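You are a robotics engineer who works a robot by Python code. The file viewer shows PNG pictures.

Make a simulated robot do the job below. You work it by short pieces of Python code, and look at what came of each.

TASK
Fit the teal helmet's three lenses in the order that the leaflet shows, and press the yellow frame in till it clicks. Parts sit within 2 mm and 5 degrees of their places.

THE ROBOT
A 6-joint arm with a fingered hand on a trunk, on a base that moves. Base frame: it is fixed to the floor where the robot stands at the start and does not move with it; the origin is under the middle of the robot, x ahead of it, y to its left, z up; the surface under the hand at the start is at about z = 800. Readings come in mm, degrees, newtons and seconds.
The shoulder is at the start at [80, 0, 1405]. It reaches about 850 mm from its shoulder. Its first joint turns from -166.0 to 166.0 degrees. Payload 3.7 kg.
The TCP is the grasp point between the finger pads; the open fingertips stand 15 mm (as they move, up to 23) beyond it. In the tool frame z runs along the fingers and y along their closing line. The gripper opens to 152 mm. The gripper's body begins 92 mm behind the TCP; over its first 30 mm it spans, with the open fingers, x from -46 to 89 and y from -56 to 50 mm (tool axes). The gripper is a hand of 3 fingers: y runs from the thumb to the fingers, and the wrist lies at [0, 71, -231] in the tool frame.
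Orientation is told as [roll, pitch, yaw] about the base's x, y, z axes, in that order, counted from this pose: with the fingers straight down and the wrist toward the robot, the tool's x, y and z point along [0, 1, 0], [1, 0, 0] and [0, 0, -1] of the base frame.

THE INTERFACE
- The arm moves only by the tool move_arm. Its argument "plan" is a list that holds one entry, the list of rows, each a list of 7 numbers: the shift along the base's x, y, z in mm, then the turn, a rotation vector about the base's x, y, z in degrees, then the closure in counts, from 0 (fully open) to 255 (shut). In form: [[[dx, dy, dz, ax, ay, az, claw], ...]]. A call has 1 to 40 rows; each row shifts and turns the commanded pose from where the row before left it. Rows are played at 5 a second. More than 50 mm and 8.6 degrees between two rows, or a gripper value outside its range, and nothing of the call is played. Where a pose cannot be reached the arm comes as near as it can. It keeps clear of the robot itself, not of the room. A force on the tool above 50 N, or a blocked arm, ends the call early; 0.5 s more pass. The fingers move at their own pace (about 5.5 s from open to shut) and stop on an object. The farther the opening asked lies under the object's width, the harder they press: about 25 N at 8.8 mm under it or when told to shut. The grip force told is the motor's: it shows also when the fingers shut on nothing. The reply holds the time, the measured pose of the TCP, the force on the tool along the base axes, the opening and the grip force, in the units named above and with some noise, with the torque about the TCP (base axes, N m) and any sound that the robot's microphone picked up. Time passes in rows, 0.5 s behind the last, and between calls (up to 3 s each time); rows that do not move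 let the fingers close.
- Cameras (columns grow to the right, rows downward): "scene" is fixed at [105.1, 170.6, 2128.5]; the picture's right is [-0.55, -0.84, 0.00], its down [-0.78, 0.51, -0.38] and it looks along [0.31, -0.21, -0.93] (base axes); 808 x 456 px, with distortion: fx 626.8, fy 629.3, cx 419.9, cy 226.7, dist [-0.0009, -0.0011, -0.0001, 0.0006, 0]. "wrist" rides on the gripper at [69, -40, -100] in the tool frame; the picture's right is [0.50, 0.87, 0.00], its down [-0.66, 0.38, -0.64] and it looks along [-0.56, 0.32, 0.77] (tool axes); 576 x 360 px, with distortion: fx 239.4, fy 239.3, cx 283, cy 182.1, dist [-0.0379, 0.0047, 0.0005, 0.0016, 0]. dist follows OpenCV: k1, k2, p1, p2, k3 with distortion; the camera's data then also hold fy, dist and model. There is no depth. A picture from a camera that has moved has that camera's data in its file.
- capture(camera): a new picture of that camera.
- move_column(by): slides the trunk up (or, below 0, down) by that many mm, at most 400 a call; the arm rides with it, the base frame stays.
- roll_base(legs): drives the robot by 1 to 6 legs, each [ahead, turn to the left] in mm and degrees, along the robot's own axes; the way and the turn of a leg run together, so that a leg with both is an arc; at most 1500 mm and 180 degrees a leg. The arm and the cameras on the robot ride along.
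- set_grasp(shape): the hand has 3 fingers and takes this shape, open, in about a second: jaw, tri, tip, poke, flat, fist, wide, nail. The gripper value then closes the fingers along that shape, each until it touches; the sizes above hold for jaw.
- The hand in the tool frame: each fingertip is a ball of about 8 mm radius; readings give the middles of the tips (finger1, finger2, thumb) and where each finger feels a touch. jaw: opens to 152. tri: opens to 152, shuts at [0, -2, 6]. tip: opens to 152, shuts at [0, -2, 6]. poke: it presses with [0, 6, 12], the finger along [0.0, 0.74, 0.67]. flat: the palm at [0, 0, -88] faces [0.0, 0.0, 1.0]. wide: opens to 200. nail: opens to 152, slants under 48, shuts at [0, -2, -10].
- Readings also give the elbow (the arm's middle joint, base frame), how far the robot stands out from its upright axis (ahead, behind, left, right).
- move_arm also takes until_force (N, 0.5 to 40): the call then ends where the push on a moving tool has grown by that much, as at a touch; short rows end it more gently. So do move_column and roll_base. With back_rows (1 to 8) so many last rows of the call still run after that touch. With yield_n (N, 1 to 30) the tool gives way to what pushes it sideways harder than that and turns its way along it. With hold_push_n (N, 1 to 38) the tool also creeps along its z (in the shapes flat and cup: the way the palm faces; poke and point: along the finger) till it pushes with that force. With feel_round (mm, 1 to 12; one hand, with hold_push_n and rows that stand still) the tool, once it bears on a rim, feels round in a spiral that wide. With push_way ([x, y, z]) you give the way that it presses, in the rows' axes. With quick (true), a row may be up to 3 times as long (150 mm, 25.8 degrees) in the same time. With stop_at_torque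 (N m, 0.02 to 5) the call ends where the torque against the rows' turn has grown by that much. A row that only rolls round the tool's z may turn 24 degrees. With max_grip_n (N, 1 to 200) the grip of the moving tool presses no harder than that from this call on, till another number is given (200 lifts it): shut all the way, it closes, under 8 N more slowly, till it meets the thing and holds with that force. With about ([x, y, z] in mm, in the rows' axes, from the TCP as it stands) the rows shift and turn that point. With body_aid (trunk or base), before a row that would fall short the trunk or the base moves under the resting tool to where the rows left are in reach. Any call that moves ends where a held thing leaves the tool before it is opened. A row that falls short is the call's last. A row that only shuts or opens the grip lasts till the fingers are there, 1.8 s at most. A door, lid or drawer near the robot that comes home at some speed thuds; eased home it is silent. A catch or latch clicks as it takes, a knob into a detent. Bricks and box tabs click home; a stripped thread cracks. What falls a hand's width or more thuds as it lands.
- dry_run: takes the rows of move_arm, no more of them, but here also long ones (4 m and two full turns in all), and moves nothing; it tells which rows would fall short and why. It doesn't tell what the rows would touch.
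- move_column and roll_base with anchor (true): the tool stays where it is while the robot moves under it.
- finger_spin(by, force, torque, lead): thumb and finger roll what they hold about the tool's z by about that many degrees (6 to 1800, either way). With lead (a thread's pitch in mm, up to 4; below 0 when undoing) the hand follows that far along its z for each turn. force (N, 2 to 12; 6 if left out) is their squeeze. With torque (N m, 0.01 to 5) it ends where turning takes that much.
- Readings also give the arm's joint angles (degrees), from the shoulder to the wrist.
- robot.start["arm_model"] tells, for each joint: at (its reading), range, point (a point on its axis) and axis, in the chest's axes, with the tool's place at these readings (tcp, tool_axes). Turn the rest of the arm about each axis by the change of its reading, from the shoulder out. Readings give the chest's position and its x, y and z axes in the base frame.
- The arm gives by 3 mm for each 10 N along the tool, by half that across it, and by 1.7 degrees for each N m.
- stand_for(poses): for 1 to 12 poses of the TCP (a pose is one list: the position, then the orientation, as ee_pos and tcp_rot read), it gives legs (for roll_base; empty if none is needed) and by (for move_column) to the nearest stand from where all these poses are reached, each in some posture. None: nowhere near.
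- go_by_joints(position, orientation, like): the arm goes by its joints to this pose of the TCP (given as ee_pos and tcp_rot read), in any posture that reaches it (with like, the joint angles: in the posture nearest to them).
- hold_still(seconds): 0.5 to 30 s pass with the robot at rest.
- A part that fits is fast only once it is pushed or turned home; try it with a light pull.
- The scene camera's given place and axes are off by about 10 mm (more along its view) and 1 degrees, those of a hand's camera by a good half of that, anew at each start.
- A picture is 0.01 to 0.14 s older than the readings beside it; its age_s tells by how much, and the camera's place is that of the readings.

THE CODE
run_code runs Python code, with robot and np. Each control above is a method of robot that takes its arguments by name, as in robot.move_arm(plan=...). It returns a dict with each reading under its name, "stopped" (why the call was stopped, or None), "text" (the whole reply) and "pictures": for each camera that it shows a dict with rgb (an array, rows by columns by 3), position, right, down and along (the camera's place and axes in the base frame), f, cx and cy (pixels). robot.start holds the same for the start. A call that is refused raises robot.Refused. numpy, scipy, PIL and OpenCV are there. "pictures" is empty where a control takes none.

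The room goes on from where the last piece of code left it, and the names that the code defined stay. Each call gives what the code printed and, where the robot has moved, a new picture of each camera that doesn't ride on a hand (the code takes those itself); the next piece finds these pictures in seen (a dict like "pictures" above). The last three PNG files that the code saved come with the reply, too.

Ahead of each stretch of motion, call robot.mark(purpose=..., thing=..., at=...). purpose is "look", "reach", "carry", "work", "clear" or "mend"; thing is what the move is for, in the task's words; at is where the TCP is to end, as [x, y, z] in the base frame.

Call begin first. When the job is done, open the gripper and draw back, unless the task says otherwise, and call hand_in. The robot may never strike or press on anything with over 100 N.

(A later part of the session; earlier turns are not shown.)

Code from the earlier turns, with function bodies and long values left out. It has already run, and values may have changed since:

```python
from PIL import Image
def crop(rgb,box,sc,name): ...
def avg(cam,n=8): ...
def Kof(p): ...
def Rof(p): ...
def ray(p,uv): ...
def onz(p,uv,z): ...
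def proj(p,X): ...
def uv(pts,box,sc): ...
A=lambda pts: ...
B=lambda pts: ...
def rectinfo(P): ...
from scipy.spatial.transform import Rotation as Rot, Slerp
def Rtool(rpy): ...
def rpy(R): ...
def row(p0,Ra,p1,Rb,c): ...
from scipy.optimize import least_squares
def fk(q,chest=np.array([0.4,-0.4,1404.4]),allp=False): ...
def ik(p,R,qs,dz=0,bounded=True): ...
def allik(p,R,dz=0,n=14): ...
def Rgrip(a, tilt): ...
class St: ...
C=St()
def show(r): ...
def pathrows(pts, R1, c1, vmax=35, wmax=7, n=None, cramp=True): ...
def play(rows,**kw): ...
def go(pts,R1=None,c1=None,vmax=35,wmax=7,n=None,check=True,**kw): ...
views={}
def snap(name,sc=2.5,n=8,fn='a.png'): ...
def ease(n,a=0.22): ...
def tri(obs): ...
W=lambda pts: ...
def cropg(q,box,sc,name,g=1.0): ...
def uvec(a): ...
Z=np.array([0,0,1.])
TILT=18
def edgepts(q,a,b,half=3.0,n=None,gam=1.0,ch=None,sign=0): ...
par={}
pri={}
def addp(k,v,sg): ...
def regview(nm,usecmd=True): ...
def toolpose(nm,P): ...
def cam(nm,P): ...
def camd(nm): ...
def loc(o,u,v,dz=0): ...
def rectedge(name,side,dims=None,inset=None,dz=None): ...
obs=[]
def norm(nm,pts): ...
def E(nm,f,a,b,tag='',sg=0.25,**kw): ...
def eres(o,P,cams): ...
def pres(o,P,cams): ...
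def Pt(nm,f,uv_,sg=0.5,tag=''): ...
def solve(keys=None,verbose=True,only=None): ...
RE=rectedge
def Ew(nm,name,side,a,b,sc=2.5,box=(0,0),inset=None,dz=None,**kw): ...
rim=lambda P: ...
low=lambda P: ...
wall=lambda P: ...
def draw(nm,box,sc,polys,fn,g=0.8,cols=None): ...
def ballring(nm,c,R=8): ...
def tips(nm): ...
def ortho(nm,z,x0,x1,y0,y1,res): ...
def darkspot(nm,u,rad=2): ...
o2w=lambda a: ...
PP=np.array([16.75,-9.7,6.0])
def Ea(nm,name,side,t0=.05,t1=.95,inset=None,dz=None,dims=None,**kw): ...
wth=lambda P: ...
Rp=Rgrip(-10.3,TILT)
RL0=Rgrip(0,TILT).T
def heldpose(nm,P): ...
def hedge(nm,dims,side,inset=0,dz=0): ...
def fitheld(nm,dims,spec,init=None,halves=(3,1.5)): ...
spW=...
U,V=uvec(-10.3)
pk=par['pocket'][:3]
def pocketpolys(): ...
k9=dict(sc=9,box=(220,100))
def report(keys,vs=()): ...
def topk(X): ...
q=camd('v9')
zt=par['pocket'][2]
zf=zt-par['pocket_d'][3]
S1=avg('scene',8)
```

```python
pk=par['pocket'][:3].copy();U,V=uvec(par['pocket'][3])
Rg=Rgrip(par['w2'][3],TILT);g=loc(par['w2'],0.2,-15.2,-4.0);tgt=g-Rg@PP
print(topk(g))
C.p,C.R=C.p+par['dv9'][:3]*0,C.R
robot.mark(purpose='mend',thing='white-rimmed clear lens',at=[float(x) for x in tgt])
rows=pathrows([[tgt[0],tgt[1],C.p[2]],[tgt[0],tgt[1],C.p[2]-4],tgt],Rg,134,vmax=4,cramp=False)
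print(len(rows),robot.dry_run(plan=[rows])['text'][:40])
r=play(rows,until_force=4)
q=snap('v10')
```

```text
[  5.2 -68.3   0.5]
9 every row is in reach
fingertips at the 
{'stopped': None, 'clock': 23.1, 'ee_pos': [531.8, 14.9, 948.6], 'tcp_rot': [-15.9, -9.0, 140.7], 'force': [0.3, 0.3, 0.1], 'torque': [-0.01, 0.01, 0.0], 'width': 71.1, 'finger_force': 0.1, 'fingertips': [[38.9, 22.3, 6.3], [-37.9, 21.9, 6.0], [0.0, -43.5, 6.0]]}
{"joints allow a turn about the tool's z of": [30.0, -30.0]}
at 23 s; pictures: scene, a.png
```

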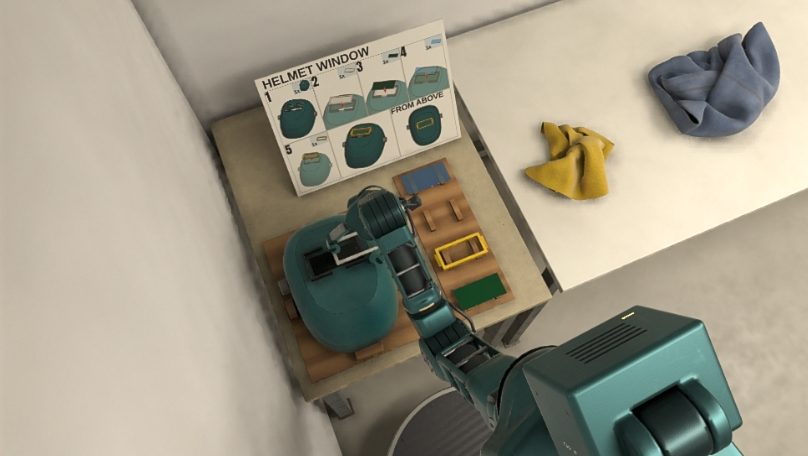

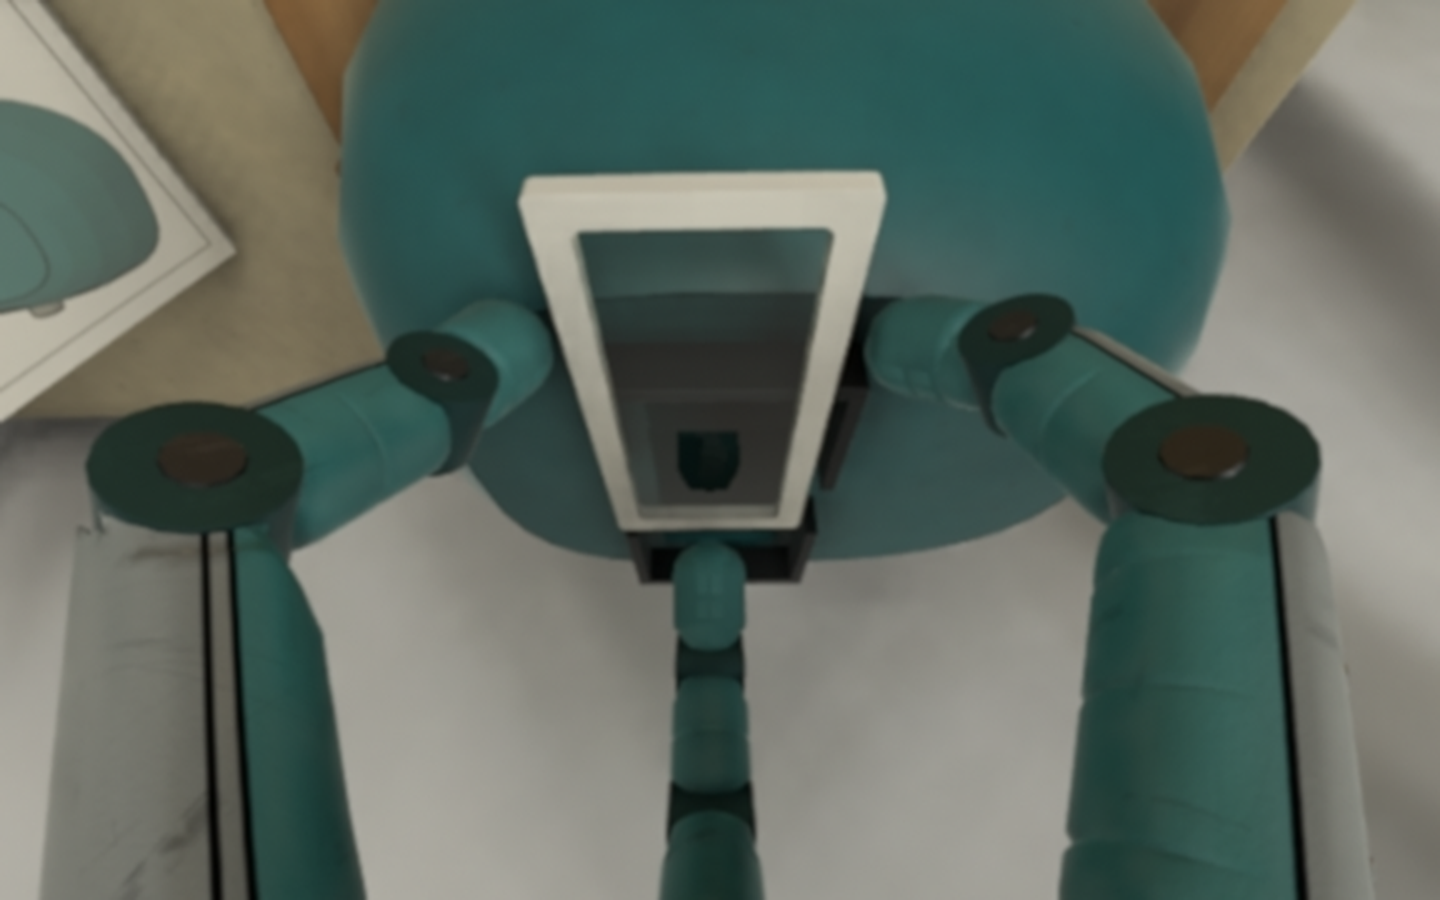

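```python
regview('v10');pri['dv10']=(np.zeros(6),np.array([.5,.5,.5,.08,.08,.08]))
for sd in('+u','-u','+v'): Ea('v10','w2',sd,half=2.5,dims='white_d')
Ea('v10','w2','-v',dz=wth,half=3,dims='white_d');Ea('v10','w2','-v',inset=rim,half=3,dims='white_d')
Ew('v10','pocket','+v',[643,583],[668,583],half=2);Ew('v10','pocket','+v',[750,582],[798,582],half=2)
Ew('v10','pocket','+u',[625,538],[638,580],half=2);Ew('v10','pocket','-u',[816,538],[803,578],half=2);Ew('v10','pocket','-u',[866,398],[838,482],half=2)
Ew('v10','pocket','-u',[843,408],[822,480],half=1.5,inset=wall);Ew('v10','pocket','-v',[650,402],[790,401],half=1.5,inset=wall)
solve(verbose=False);report(['mount','pocket','pocket_d','w2','white_d','dv10'],['v10'])
p,R=toolpose('v10',par);print('pinch',topk(p+R@PP),'lens',topk(par['w2'][:3]))
draw('v10',(220,115,360,245),9,[ballring('v10',c) for c in tips('v10')],'c.png',0.5);
```

```text
v10 read-cmd [-2.1  0.5  0.2] cam-cmd [-2.4 -0.2  1.6]
mount [-1.05  0.77  4.23 -0.07  0.43  0.53]
pocket [538.74  66.13 936.39 -10.88]
pocket_d [ 59.74 116.03   3.89  13.2 ]
w2 [533.38  13.28 940.69 -10.25]
white_d [ 51.66 108.72]
dv10 [ 0.06 -0.42 -0.09  0.16 -0.01 -0.02]
   v10 w2+u -0.01 0.08
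   v10 w2-u -0.07 0.17
   v10 w2+v -0.02 0.14
   v10 w2-v 0.04 0.07
   v10 w2-v 0.05 0.05
   v10 pocket+v 0.29 0.2
   v10 pocket+v 0.12 0.09
   v10 pocket+u 0.01 0.18
   v10 pocket-u -0.02 0.05
   v10 pocket-u 0.27 0.07
   v10 pocket-u -0.05 0.75
   v10 pocket-v -0.39 0.24
pinch [  4.3 -68.7   0.4] lens [  4.7 -52.9   4.3]
at 23 s; pictures: c.png
```

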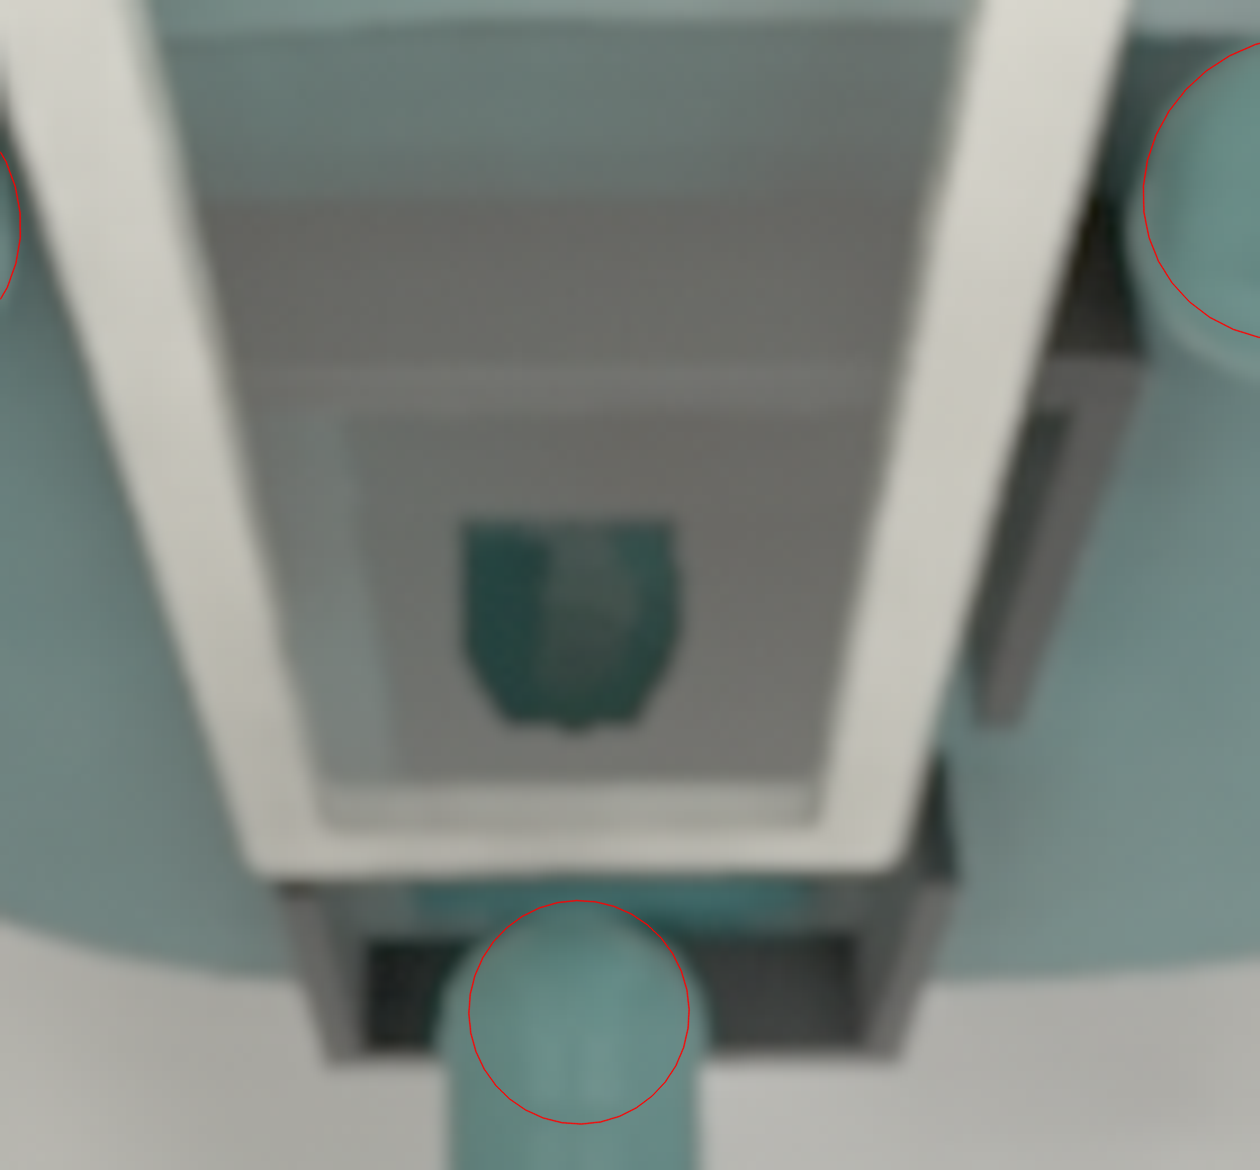

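```python
r=play([[0,0,0,0,0,0,166]],max_grip_n=7)
q=snap('v11')
spW2=[('+u',.03,.22,0,0),('-u',.03,.22,0,0),('+u',.55,.97,0,0),('-u',.55,.97,0,0),('+v',.05,.25,0,0),('+v',.75,.95,0,0),('-v',.05,.95,0,-4.1),('-v',.1,.9,6.4,0)]
fitheld('v11','white_d',spW2,[0,17,3.5,0,0,0])
cropg(q,(190,100,380,220),7,'b.png',0.7)
```

```text
{'stopped': None, 'clock': 24.4, 'ee_pos': [531.9, 14.9, 948.4], 'tcp_rot': [-15.9, -8.9, 140.7], 'force': [-1.0, -0.8, -0.1], 'torque': [-0.01, 0.01, -0.01], 'width': 53.5, 'finger_force': 4.9, 'fingertips': [[33.5, 19.1, 5.8], [-23.8, 13.1, 4.3], [-0.8, -34.9, 6.1]]}
{'mean force': [0.15, -0.05, 0.13], 'touch': [[30.1, 14.2, 5.9], None, [2.6, -28.8, 6.4]], "joints allow a turn about the tool's z of": [30.0, -30.0]}
v11 read-cmd [-2.   0.5  0. ] cam-cmd [-2.3 -0.3  1.3]
hv11 [-1.22 17.2   4.61 -1.4  -0.57  0.2 ] +- [0.06 0.12 0.1  0.08 0.25 0.08]
at 24 s; pictures: scene, a.png, b.png
```

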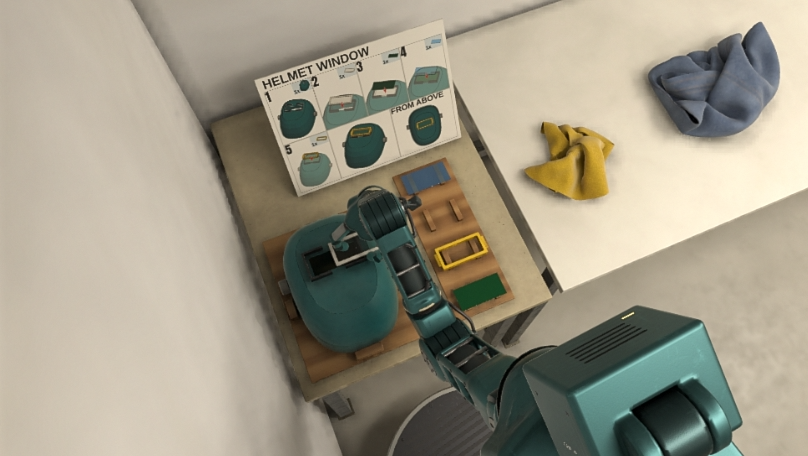

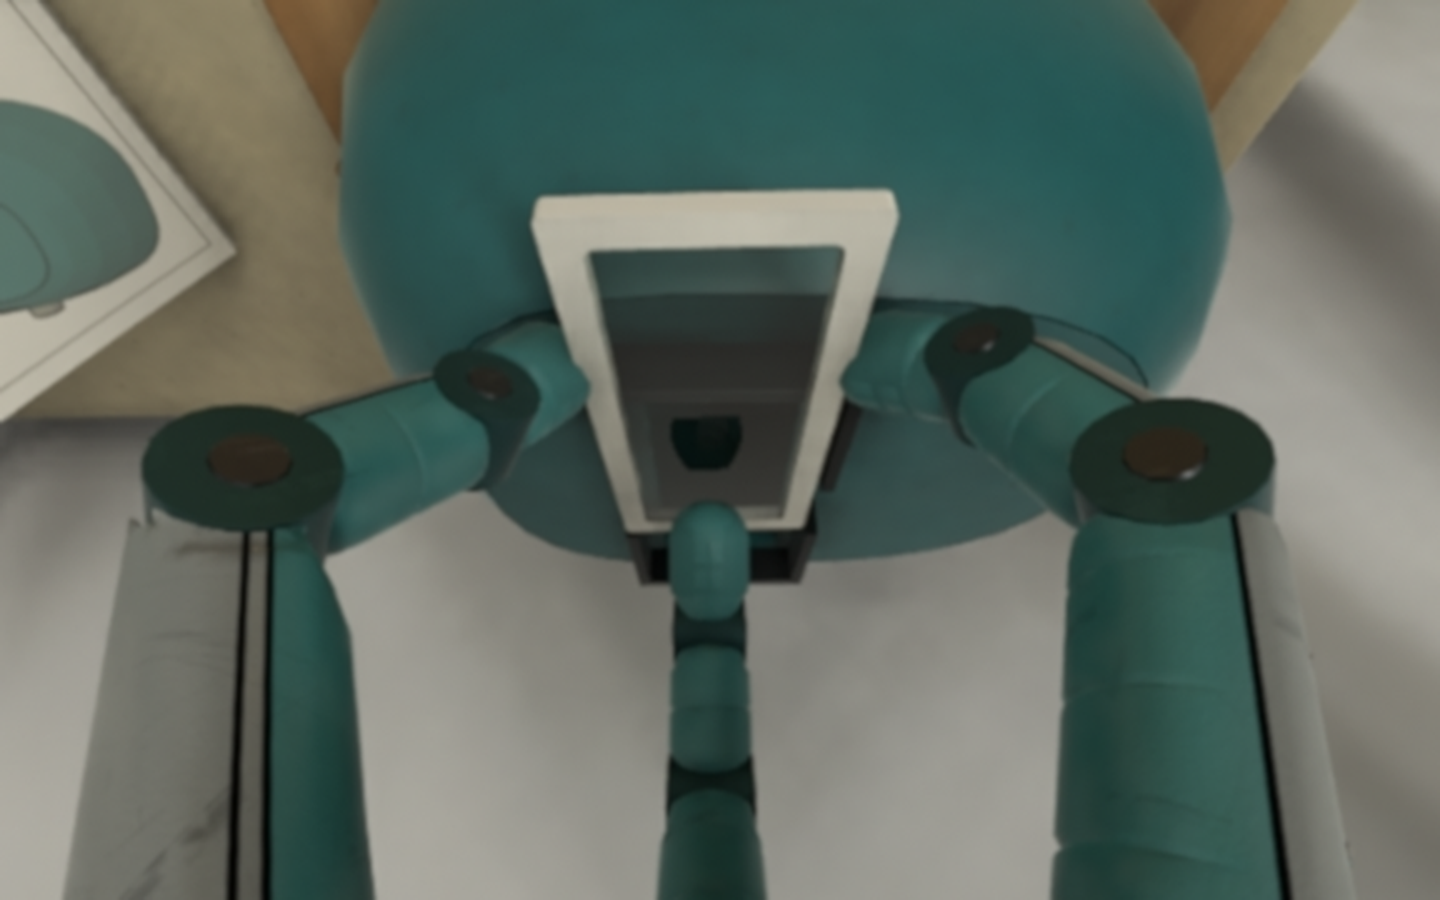

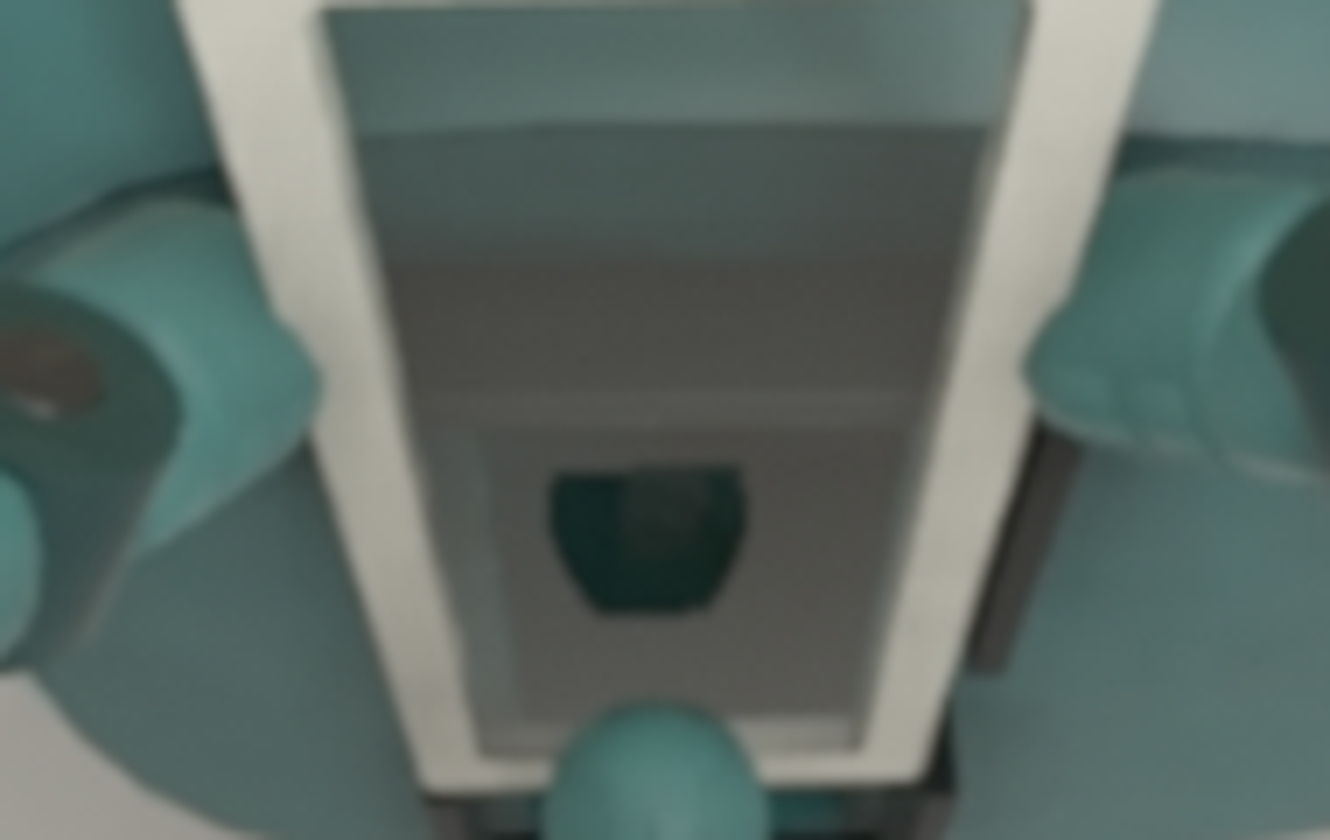

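```python
def Rpk(): 
    U_,V_=uvec(par['pocket'][3]);return np.array([U_,V_,Z]).T
def aim(nm,pt_part,pt_pk,rv=(0,0,0)):
    # command that brings the held part's point pt_part to pt_pk (pocket frame), with the part turned by rv
    h=par['h'+nm];Rh=RL0@Rot.from_rotvec(h[3:],degrees=True).as_matrix();ph=PP+RL0@h[:3]+Rh@np.array(pt_part,float)
    Rt=Rpk()@Rot.from_rotvec(rv,degrees=True).as_matrix()@Rh.T;pt=par['pocket'][:3]+Rpk()@np.array(pt_pk,float)-Rt@ph
    p,R=toolpose(nm,par);cp,cR=views[nm]['cmd']
    return cp+(pt-p),Rt@R.T@cR,pt,Rt
def corners(nm,dz,Wd=51,Ln=108):
    c,R=heldpose(nm,par)
    with np.printoptions(precision=2):
        print('centre',topk(c),'rot',Rot.from_matrix(Rpk().T@R).as_rotvec(degrees=True));print(topk([c+R@[a*Wd/2,b*Ln/2,dz] for a,b in((1,1),(-1,1),(1,-1),(-1,-1))]));print('tips',topk(tips(nm)))
par['dv11']=par['dv10']+np.r_[views['v10']['tp']-views['v11']['tp'],0,0,0]
corners('v11',-4.1)
cp,cR,pt,Rt=aim('v11',[0,54,-4.1],[0,50,3],[-15,0,0])
robot.mark(purpose='mend',thing='white-rimmed clear lens',at=[float(x) for x in cp-15*Z])
r=go([C.p+[0,0,28],cp+[0,0,2]-20*V,cp],cR,vmax=11,wmax=3)
q=snap('v12');fitheld('v12','white_d',spW2,par['hv11'],halves=(5,3,1.5))
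draw('v12',(200,60,370,230),7,pocketpolys()[:8],'c.png',0.55);
```

```text
centre [  2.99 -51.52   5.14] rot [-1.12 -0.55  0.67]
[[  27.9     2.68    0.23]
 [ -23.09    2.08   -0.26]
 [  29.16 -105.29    2.35]
 [ -21.84 -105.89    1.86]]
tips [[-28.96 -69.13   0.62]
 [  4.52 -25.05  16.66]
 [ 34.93 -65.94   1.16]]
{'stopped': None, 'clock': 26.5, 'ee_pos': [539.7, 66.3, 963.6], 'tcp_rot': [-3.4, -2.7, 139.1], 'force': [-0.4, 0.8, 0.0], 'torque': [0.0, 0.02, -0.02], 'width': 54.0, 'finger_force': 4.7, 'fingertips': [[33.5, 19.1, 5.8], [-23.8, 13.1, 4.3], [-0.8, -34.9, 6.1]]}
{'touch': [[30.0, 14.0, 5.9], None, [2.7, -30.5, 6.3]], "joints allow a turn about the tool's z of": [30.0, -40.0]}
v12 read-cmd [-1.2  0.2 -0.5] cam-cmd [-2.3 -0.2  0.2]
hv12 [-1.21 14.09  7.85 -3.51 -0.91  0.13] +- [0.09 0.16 0.14 0.09 0.26 0.12]
  res v12 held+u [-1.76  0.47  1.28  0.81  0.38 -0.13 -0.59 -1.1 ]
  res v12 held-u [ 2.04 -0.27 -1.41 -1.   -0.52 -0.1   0.45  0.86]
  res v12 held+u [-1.88 -1.32 -0.29  0.69  0.39  0.45]
  res v12 held-u [ 0.86  0.79  0.6   0.32 -0.58 -1.83]
  res v12 held-v [ 1.12  0.41  0.25 -1.66  0.92  1.21  0.69  0.22 -0.91 -1.96 -0.04  0.24]
at 26 s; pictures: scene, a.png, c.png
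```

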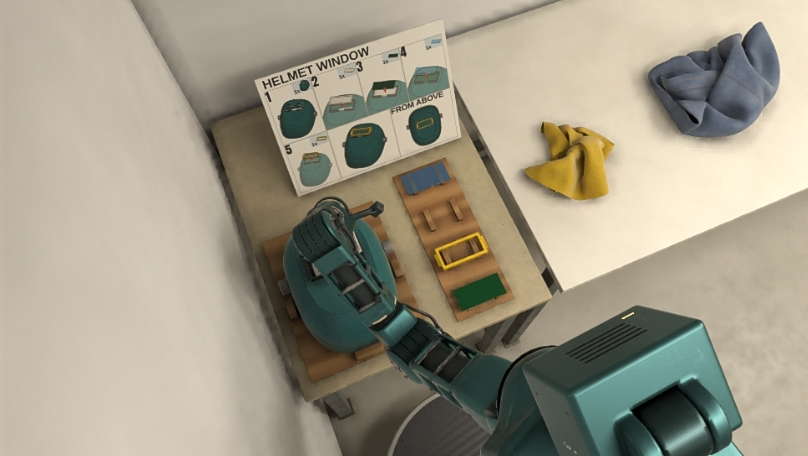

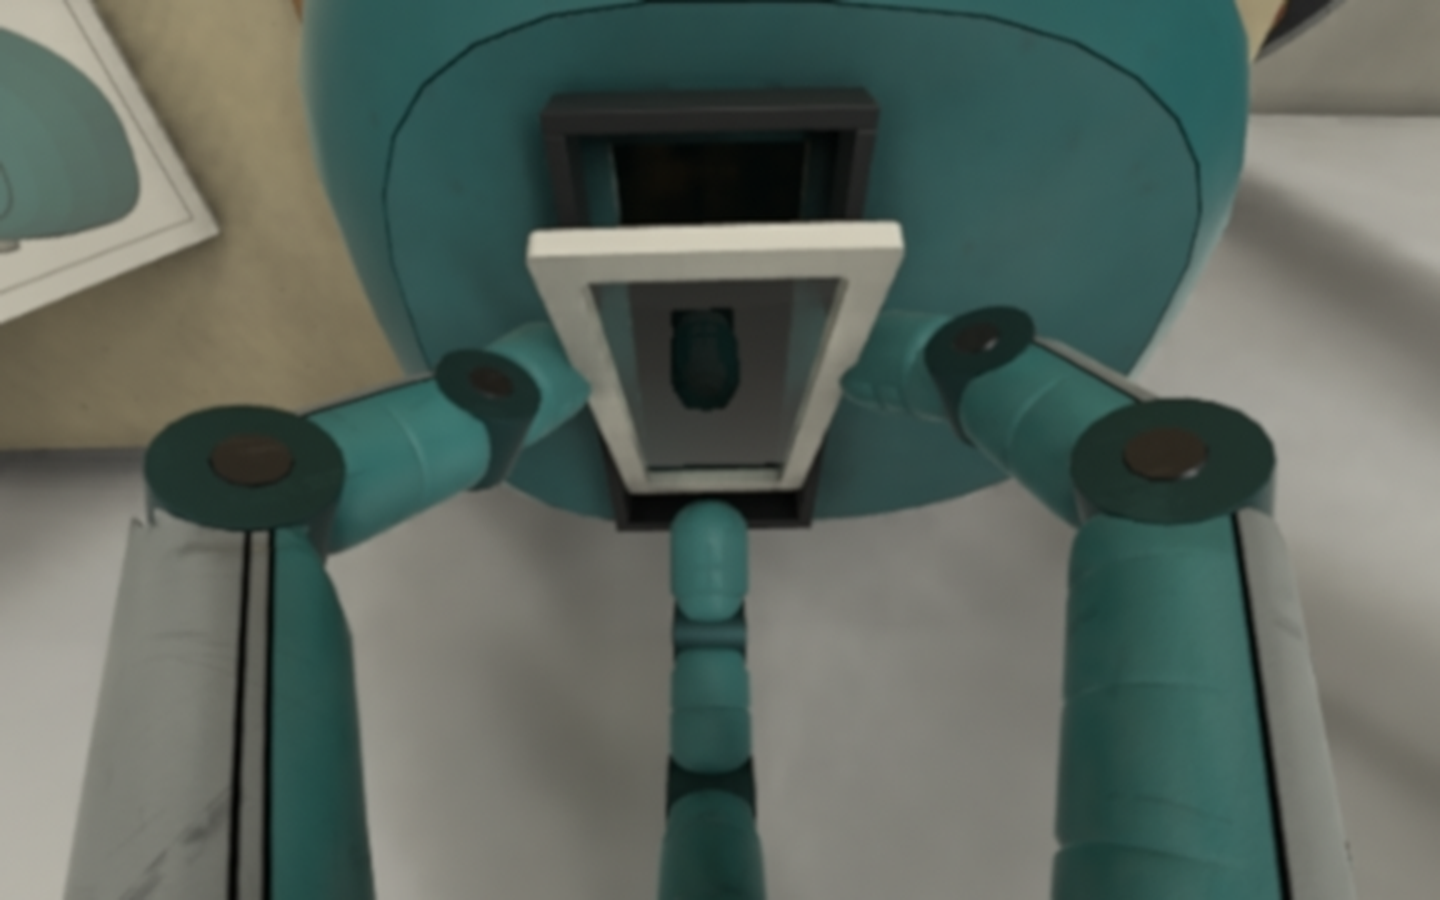

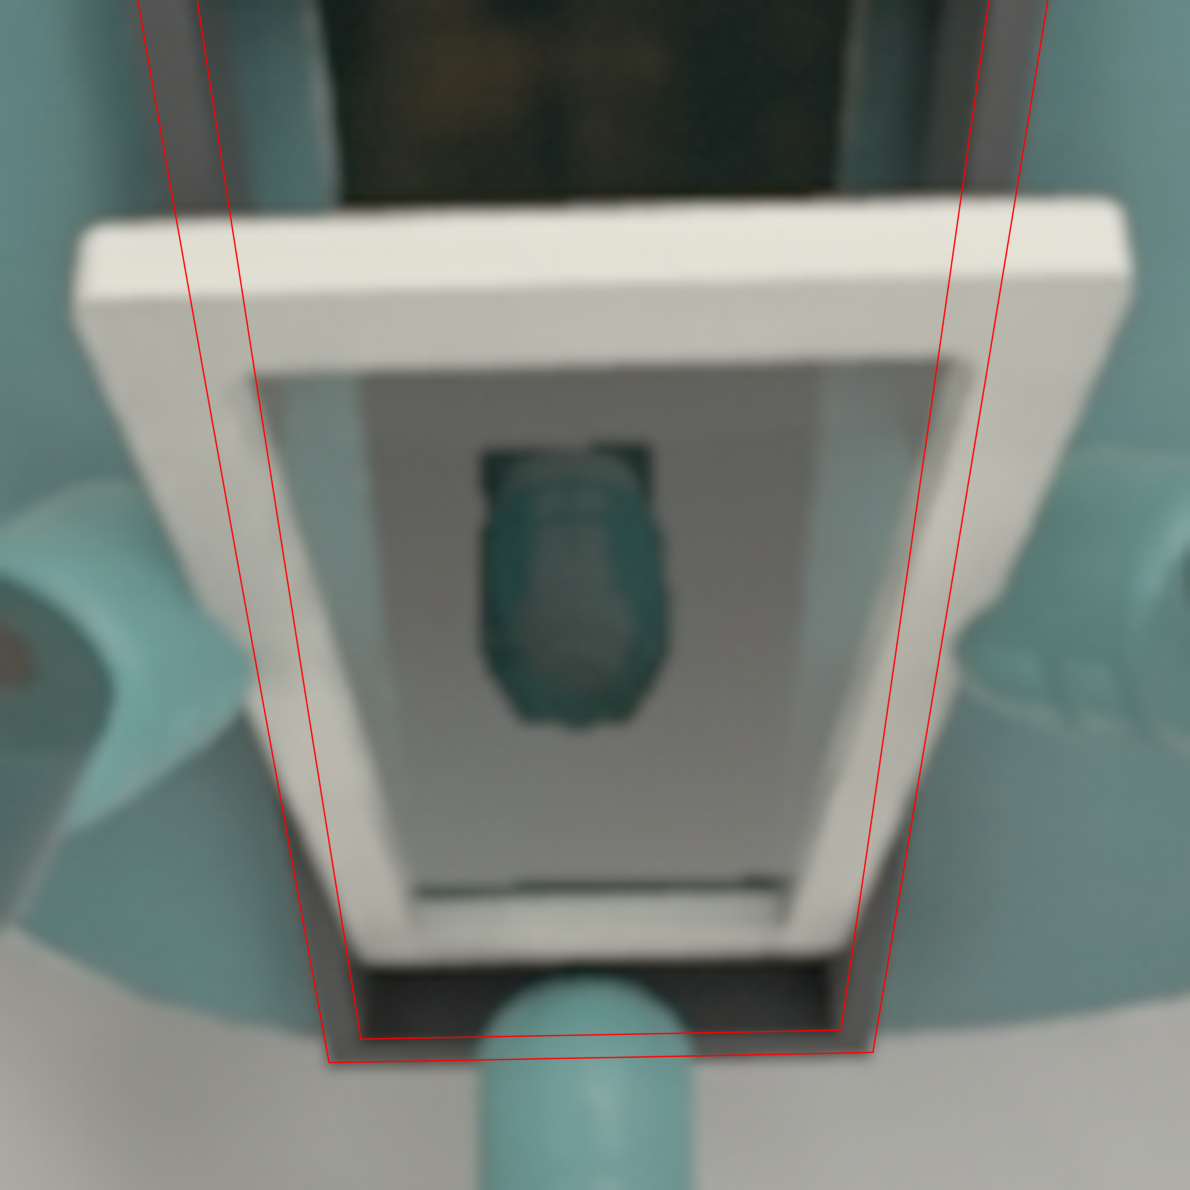

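```python
def initheld(nm,dims,pts):
    # pts: list of (part point, pixel at 2.5x)
    if 'd'+nm not in par: regview(nm)
    q=camd(nm)
    def f(h):
        c,R=heldpose(nm,{**par,'h'+nm:h});return (proj(q,[c+R@np.array(a,float) for a,_ in pts])-W([b for _,b in pts])).ravel()
    return least_squares(f,np.zeros(6)).x
h=initheld('v12','white_d',[([25.7,-54,0],[526,258]),([-25.7,-54,0],[905,248]),([25.7,54,0],[627,495]),([-25.7,54,0],[803,491])])
fitheld('v12','white_d',spW2[:4]+[('+v',.1,.9,0,0)]+spW2[6:]+[('-v',.1,.9,0,0)],h)
pri['dv12']=(np.zeros(6),np.array([.5,.5,.5,.1,.1,.1]))
for sd in('+u','-u'):
    Ea('v12','pocket',sd,.01,.17,half=2);Ea('v12','pocket',sd,.75,.93,half=2)
Ea('v12','pocket','-u',.02,.15,half=1.5,inset=wall);Ea('v12','pocket','+u',.02,.1,half=1.5,inset=wall)
Ea('v12','pocket','+v',.03,.25,half=2);Ea('v12','pocket','+v',.72,.97,half=2);Ea('v12','pocket','-v',.1,.9,half=2,dz=low);Ea('v12','pocket','-v',.1,.9,half=1.5,inset=wall)
solve(verbose=False);report(['mount','pocket','pocket_d','white_d','dv12','hv12'],['v12']);corners('v12',-4.1)
a=draw('v12',(205,25,365,95),8,pocketpolys(),None,0.5);b=draw('v12',(205,25,365,95),8,[],None,0.5);Image.fromarray(np.vstack([a,b])).save('a.png')
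```

```text
hv12 [ -1.3   17.87   1.55 -11.74  -0.83   0.28] +- [0.07 0.13 0.11 0.09 0.24 0.08]
  res v12 held-v [0.31 0.58 0.43 0.4  0.55 0.48 0.32 0.46 0.45 0.16 0.31 0.35]
  res v12 held-v [-0.56 -0.5  -0.4  -0.42 -0.49 -0.36 -0.35 -0.56 -0.46 -0.43 -0.49 -0.48]
mount [-0.95  0.64  4.45 -0.12  0.35  0.48]
pocket [538.93  66.6  936.41 -10.77]
pocket_d [ 59.96 116.43   3.83  13.29]
white_d [ 51.67 108.89]
dv12 [-0.16 -0.09 -0.5   0.15 -0.01 -0.01]
hv12 [ -1.29  17.99   1.43 -11.67  -0.85   0.32]
   v12 held+u -0.05 0.05
   v12 held-u 0.03 0.03
   v12 held+u 0.02 0.03
   v12 held-u -0.0 0.09
   v12 held+v -0.02 0.08
   v12 held-v 0.4 0.11
   v12 held-v 0.05 0.08
   v12 held-v -0.46 0.07
   v12 pocket+u 0.29 0.13
   v12 pocket+u -0.18 0.09
   v12 pocket-u 0.15 0.1
   v12 pocket-u 0.19 0.05
   v12 pocket-u -0.37 0.07
   v12 pocket+u -0.09 0.03
   v12 pocket+v -0.01 0.02
   v12 pocket+v 0.03 0.03
   v12 pocket-v 0.16 0.26
   v12 pocket-v -0.15 0.14
centre [-0.2  -1.36 16.79] rot [-25.28  -0.19   0.29]
[[ 25.09  45.86  -9.93]
 [-25.91  45.58 -10.03]
 [ 25.54 -51.79  36.2 ]
 [-25.46 -52.08  36.1 ]]
tips [[-32.28 -19.15  20.15]
 [  1.83  27.07  24.87]
 [ 31.65 -16.72  19.41]]
at 26 s; pictures: a.png
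```

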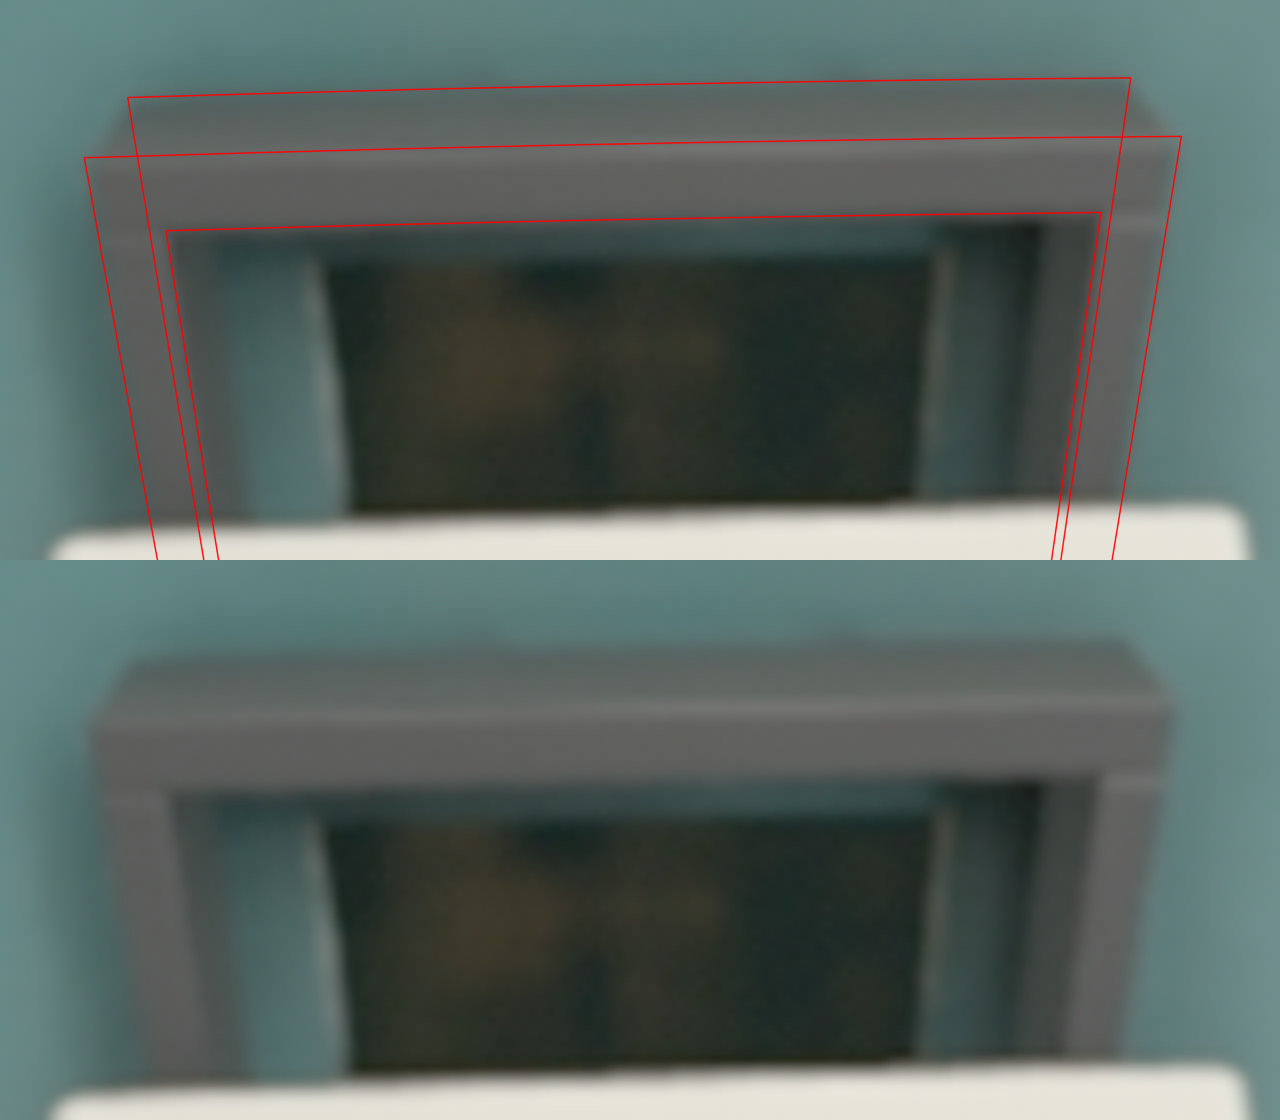

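```python
U,V=uvec(par['pocket'][3])
r=go([C.p+0.3*U+4.5*V-13.0*Z],None,vmax=3.5,until_force=3)
q=snap('v13')
spW3=spW2[:4]+[('+v',.05,.22,0,0),('+v',.78,.95,0,0)]+spW2[6:]
fitheld('v13','white_d',spW3,[-1.25,17.3,4.1,-3,-.8,.3],halves=(5,3,1.5))
def locate(nm,spec):
    pri['d'+nm]=(np.zeros(6),np.array([.8,.8,.8,.15,.15,.15]))
    for half in(2.5,1.5):
        obs[:]=[o for o in obs if not(o['v']==nm and o['tag'].startswith('pocket'))]
        for sd,t0,t1,kw in spec: Ea(nm,'pocket',sd,t0,t1,half=half,**kw)
        solve(['d'+nm],only=[nm],verbose=False)
    report(['d'+nm],[nm])
draw('v13',(180,30,390,240),6,pocketpolys()[:8],'c.png',0.55);
```

```text
{'stopped': None, 'clock': 28.2, 'ee_pos': [541.1, 71.1, 951.3], 'tcp_rot': [-3.4, -2.7, 139.1], 'force': [-0.1, 0.3, 1.3], 'torque': [0.0, 0.08, 0.0], 'width': 55.3, 'finger_force': 4.9, 'fingertips': [[33.5, 19.1, 5.8], [-26.8, 15.7, 5.6], [-0.6, -35.7, 5.7]]}
{'touch': [[32.7, 14.1, 9.3], None, [3.4, -29.6, 6.3]], "joints allow a turn about the tool's z of": [30.0, -40.0]}
v13 read-cmd [-0.9  0.6  0.2] cam-cmd [-2.1  0.1  0.6]
hv13 [-1.19 17.46  2.92 -5.26 -0.5   0.26] +- [0.06 0.12 0.1  0.08 0.24 0.08]
at 28 s; pictures: scene, a.png, c.png
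```

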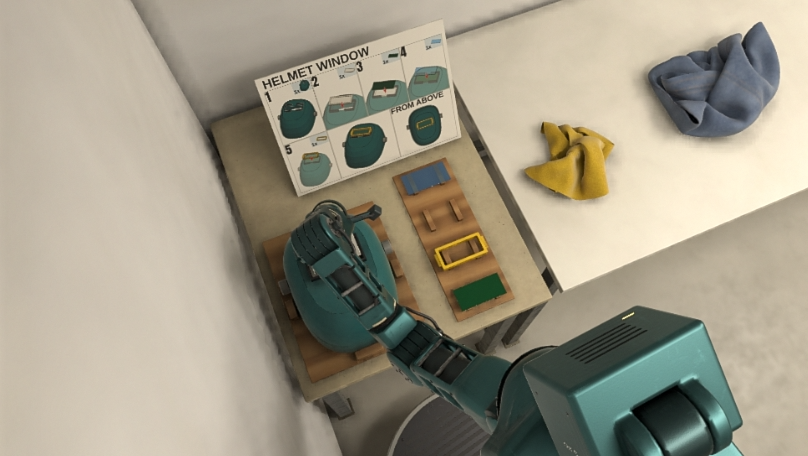

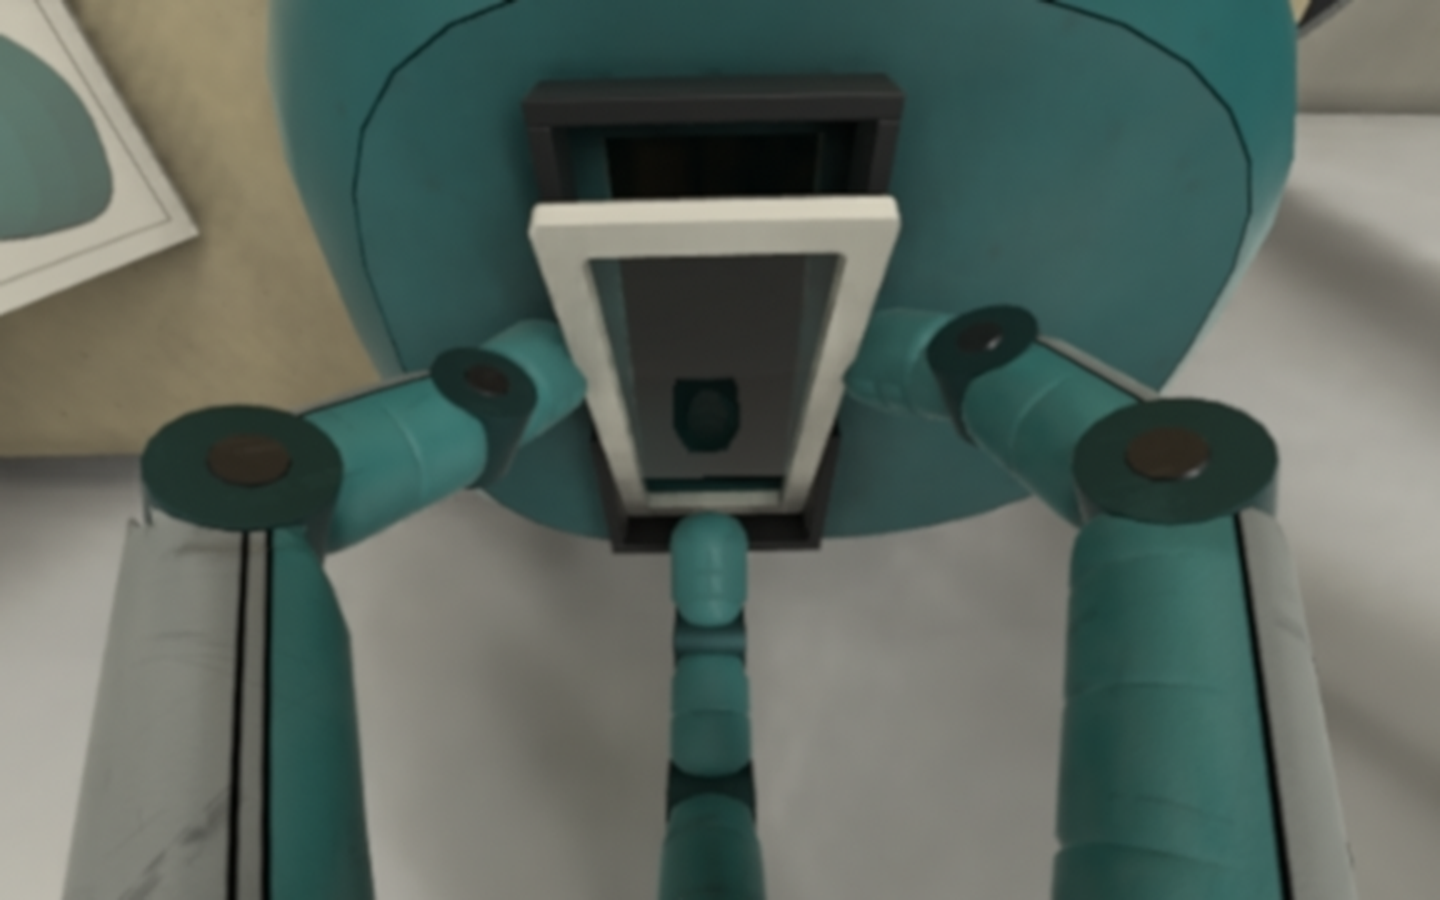

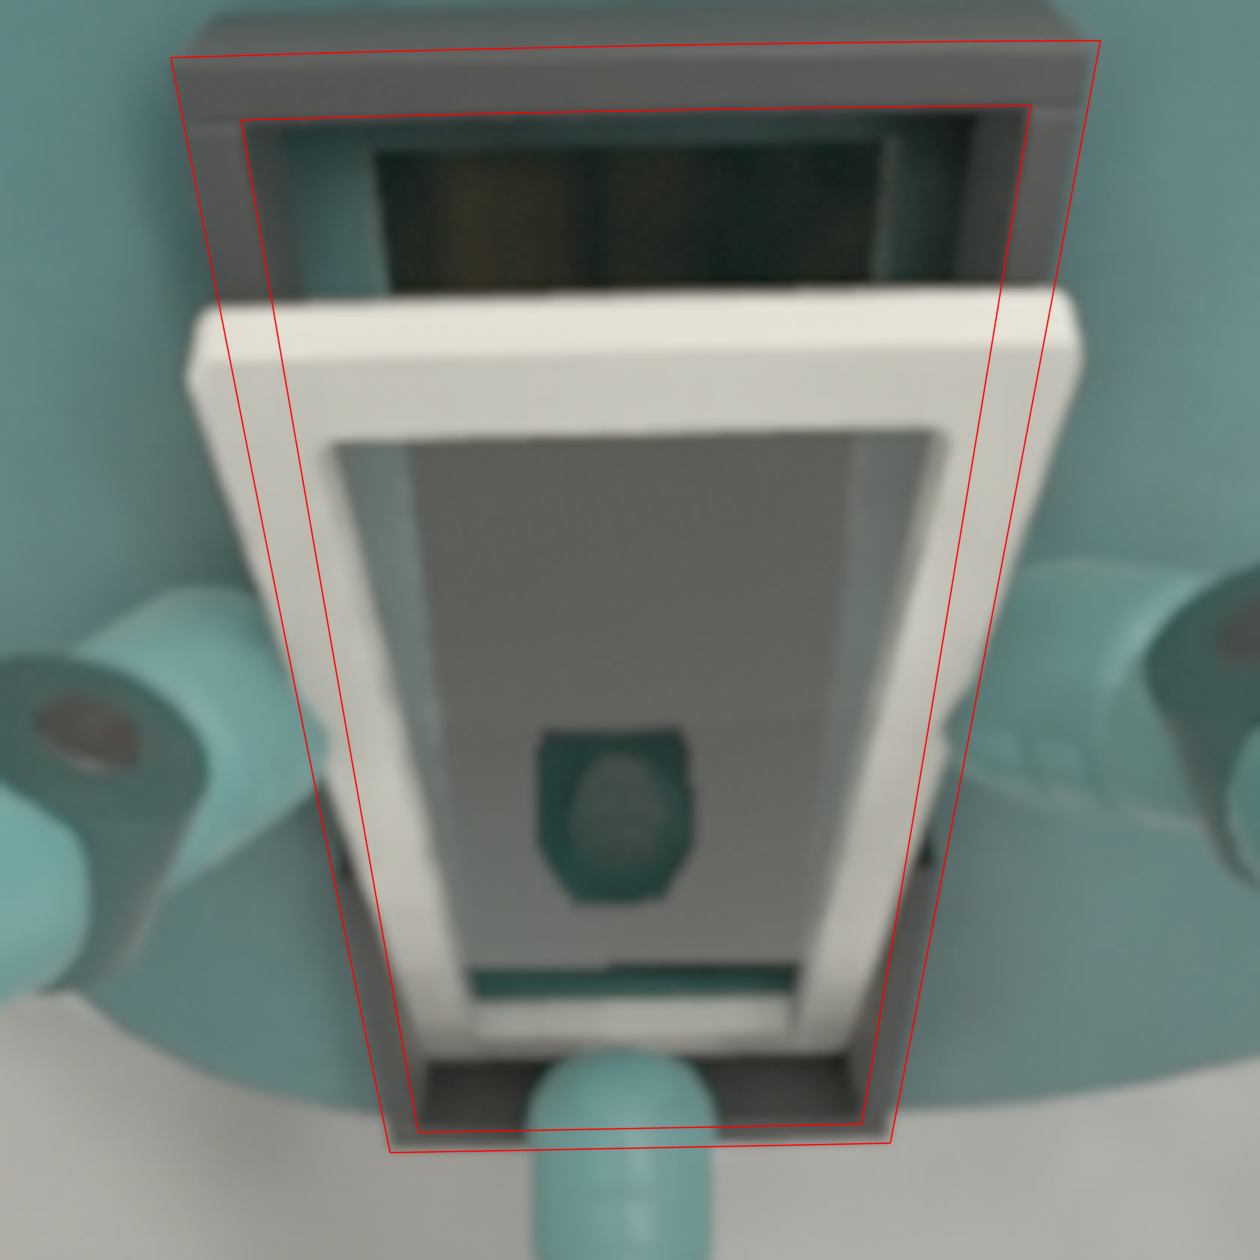

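```python
spP=[('+u',.01,.15,{}),('-u',.01,.15,{}),('+u',.72,.93,{}),('-u',.72,.93,{}),('+v',.03,.25,{}),('+v',.72,.97,{}),('-v',.1,.9,dict(dz=low)),('-v',.1,.9,dict(inset=wall))]
locate('v13',spP);solve(['hv13'],only=['v13'],verbose=False);corners('v13',-4.1);corners('v13',0)
```

```text
dv13 [-0.24 -0.17  0.4   0.2  -0.03 -0.08]
   v13 held+u -0.07 0.06
   v13 held-u 0.04 0.06
   v13 held+u 0.09 0.07
   v13 held-u -0.05 0.09
   v13 held+v -0.09 0.08
   v13 held+v 0.14 0.13
   v13 held-v 0.14 0.15
   v13 held-v -0.18 0.13
   v13 pocket+u 0.18 0.44
   v13 pocket-u 0.03 0.45
   v13 pocket+u -0.25 0.06
   v13 pocket-u 0.17 0.01
   v13 pocket+v -0.04 0.04
   v13 pocket+v 0.0 0.03
   v13 pocket-v 0.12 0.18
   v13 pocket-v -0.1 0.1
centre [0.23 3.09 6.52] rot [-18.83   0.14   0.1 ]
[[ 25.61  52.91 -14.86]
 [-25.39  52.84 -14.72]
 [ 25.83 -49.32  20.  ]
 [-25.17 -49.38  20.13]]
tips [[-31.98 -14.52   8.29]
 [  1.43  35.65  12.06]
 [ 32.54 -12.76   7.92]]
centre [0.23 3.09 6.52] rot [-18.83   0.14   0.1 ]
[[ 25.62  54.23 -10.98]
 [-25.38  54.17 -10.84]
 [ 25.84 -47.99  23.88]
 [-25.16 -48.06  24.02]]
tips [[-31.98 -14.52   8.29]
 [  1.43  35.65  12.06]
 [ 32.54 -12.76   7.92]]
at 28 s; pictures: none, as the robot has not moved
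```

```python
robot.mark(purpose='clear',thing='white-rimmed clear lens',at=[float(x) for x in C.p+3*V])
fl=lambda v,c:[*map(float,v),0,0,0,c]
r=play([fl(0.8*V-0.15*U+.1*Z,166),fl(1.4*V,148),fl(1.0*V,138)])
q=snap('v14')
```

```text
{'stopped': None, 'clock': 29.3, 'ee_pos': [540.6, 72.9, 951.3], 'tcp_rot': [-3.4, -2.7, 139.1], 'force': [0.0, 0.4, -0.9], 'torque': [-0.01, 0.01, -0.01], 'width': 61.4, 'finger_force': 0.1, 'fingertips': [[37.5, 20.5, 5.4], [-28.9, 17.2, 5.3], [0.1, -39.2, 6.7]]}
{"joints allow a turn about the tool's z of": [30.0, -40.0]}
at 29 s; pictures: scene, a.png
```

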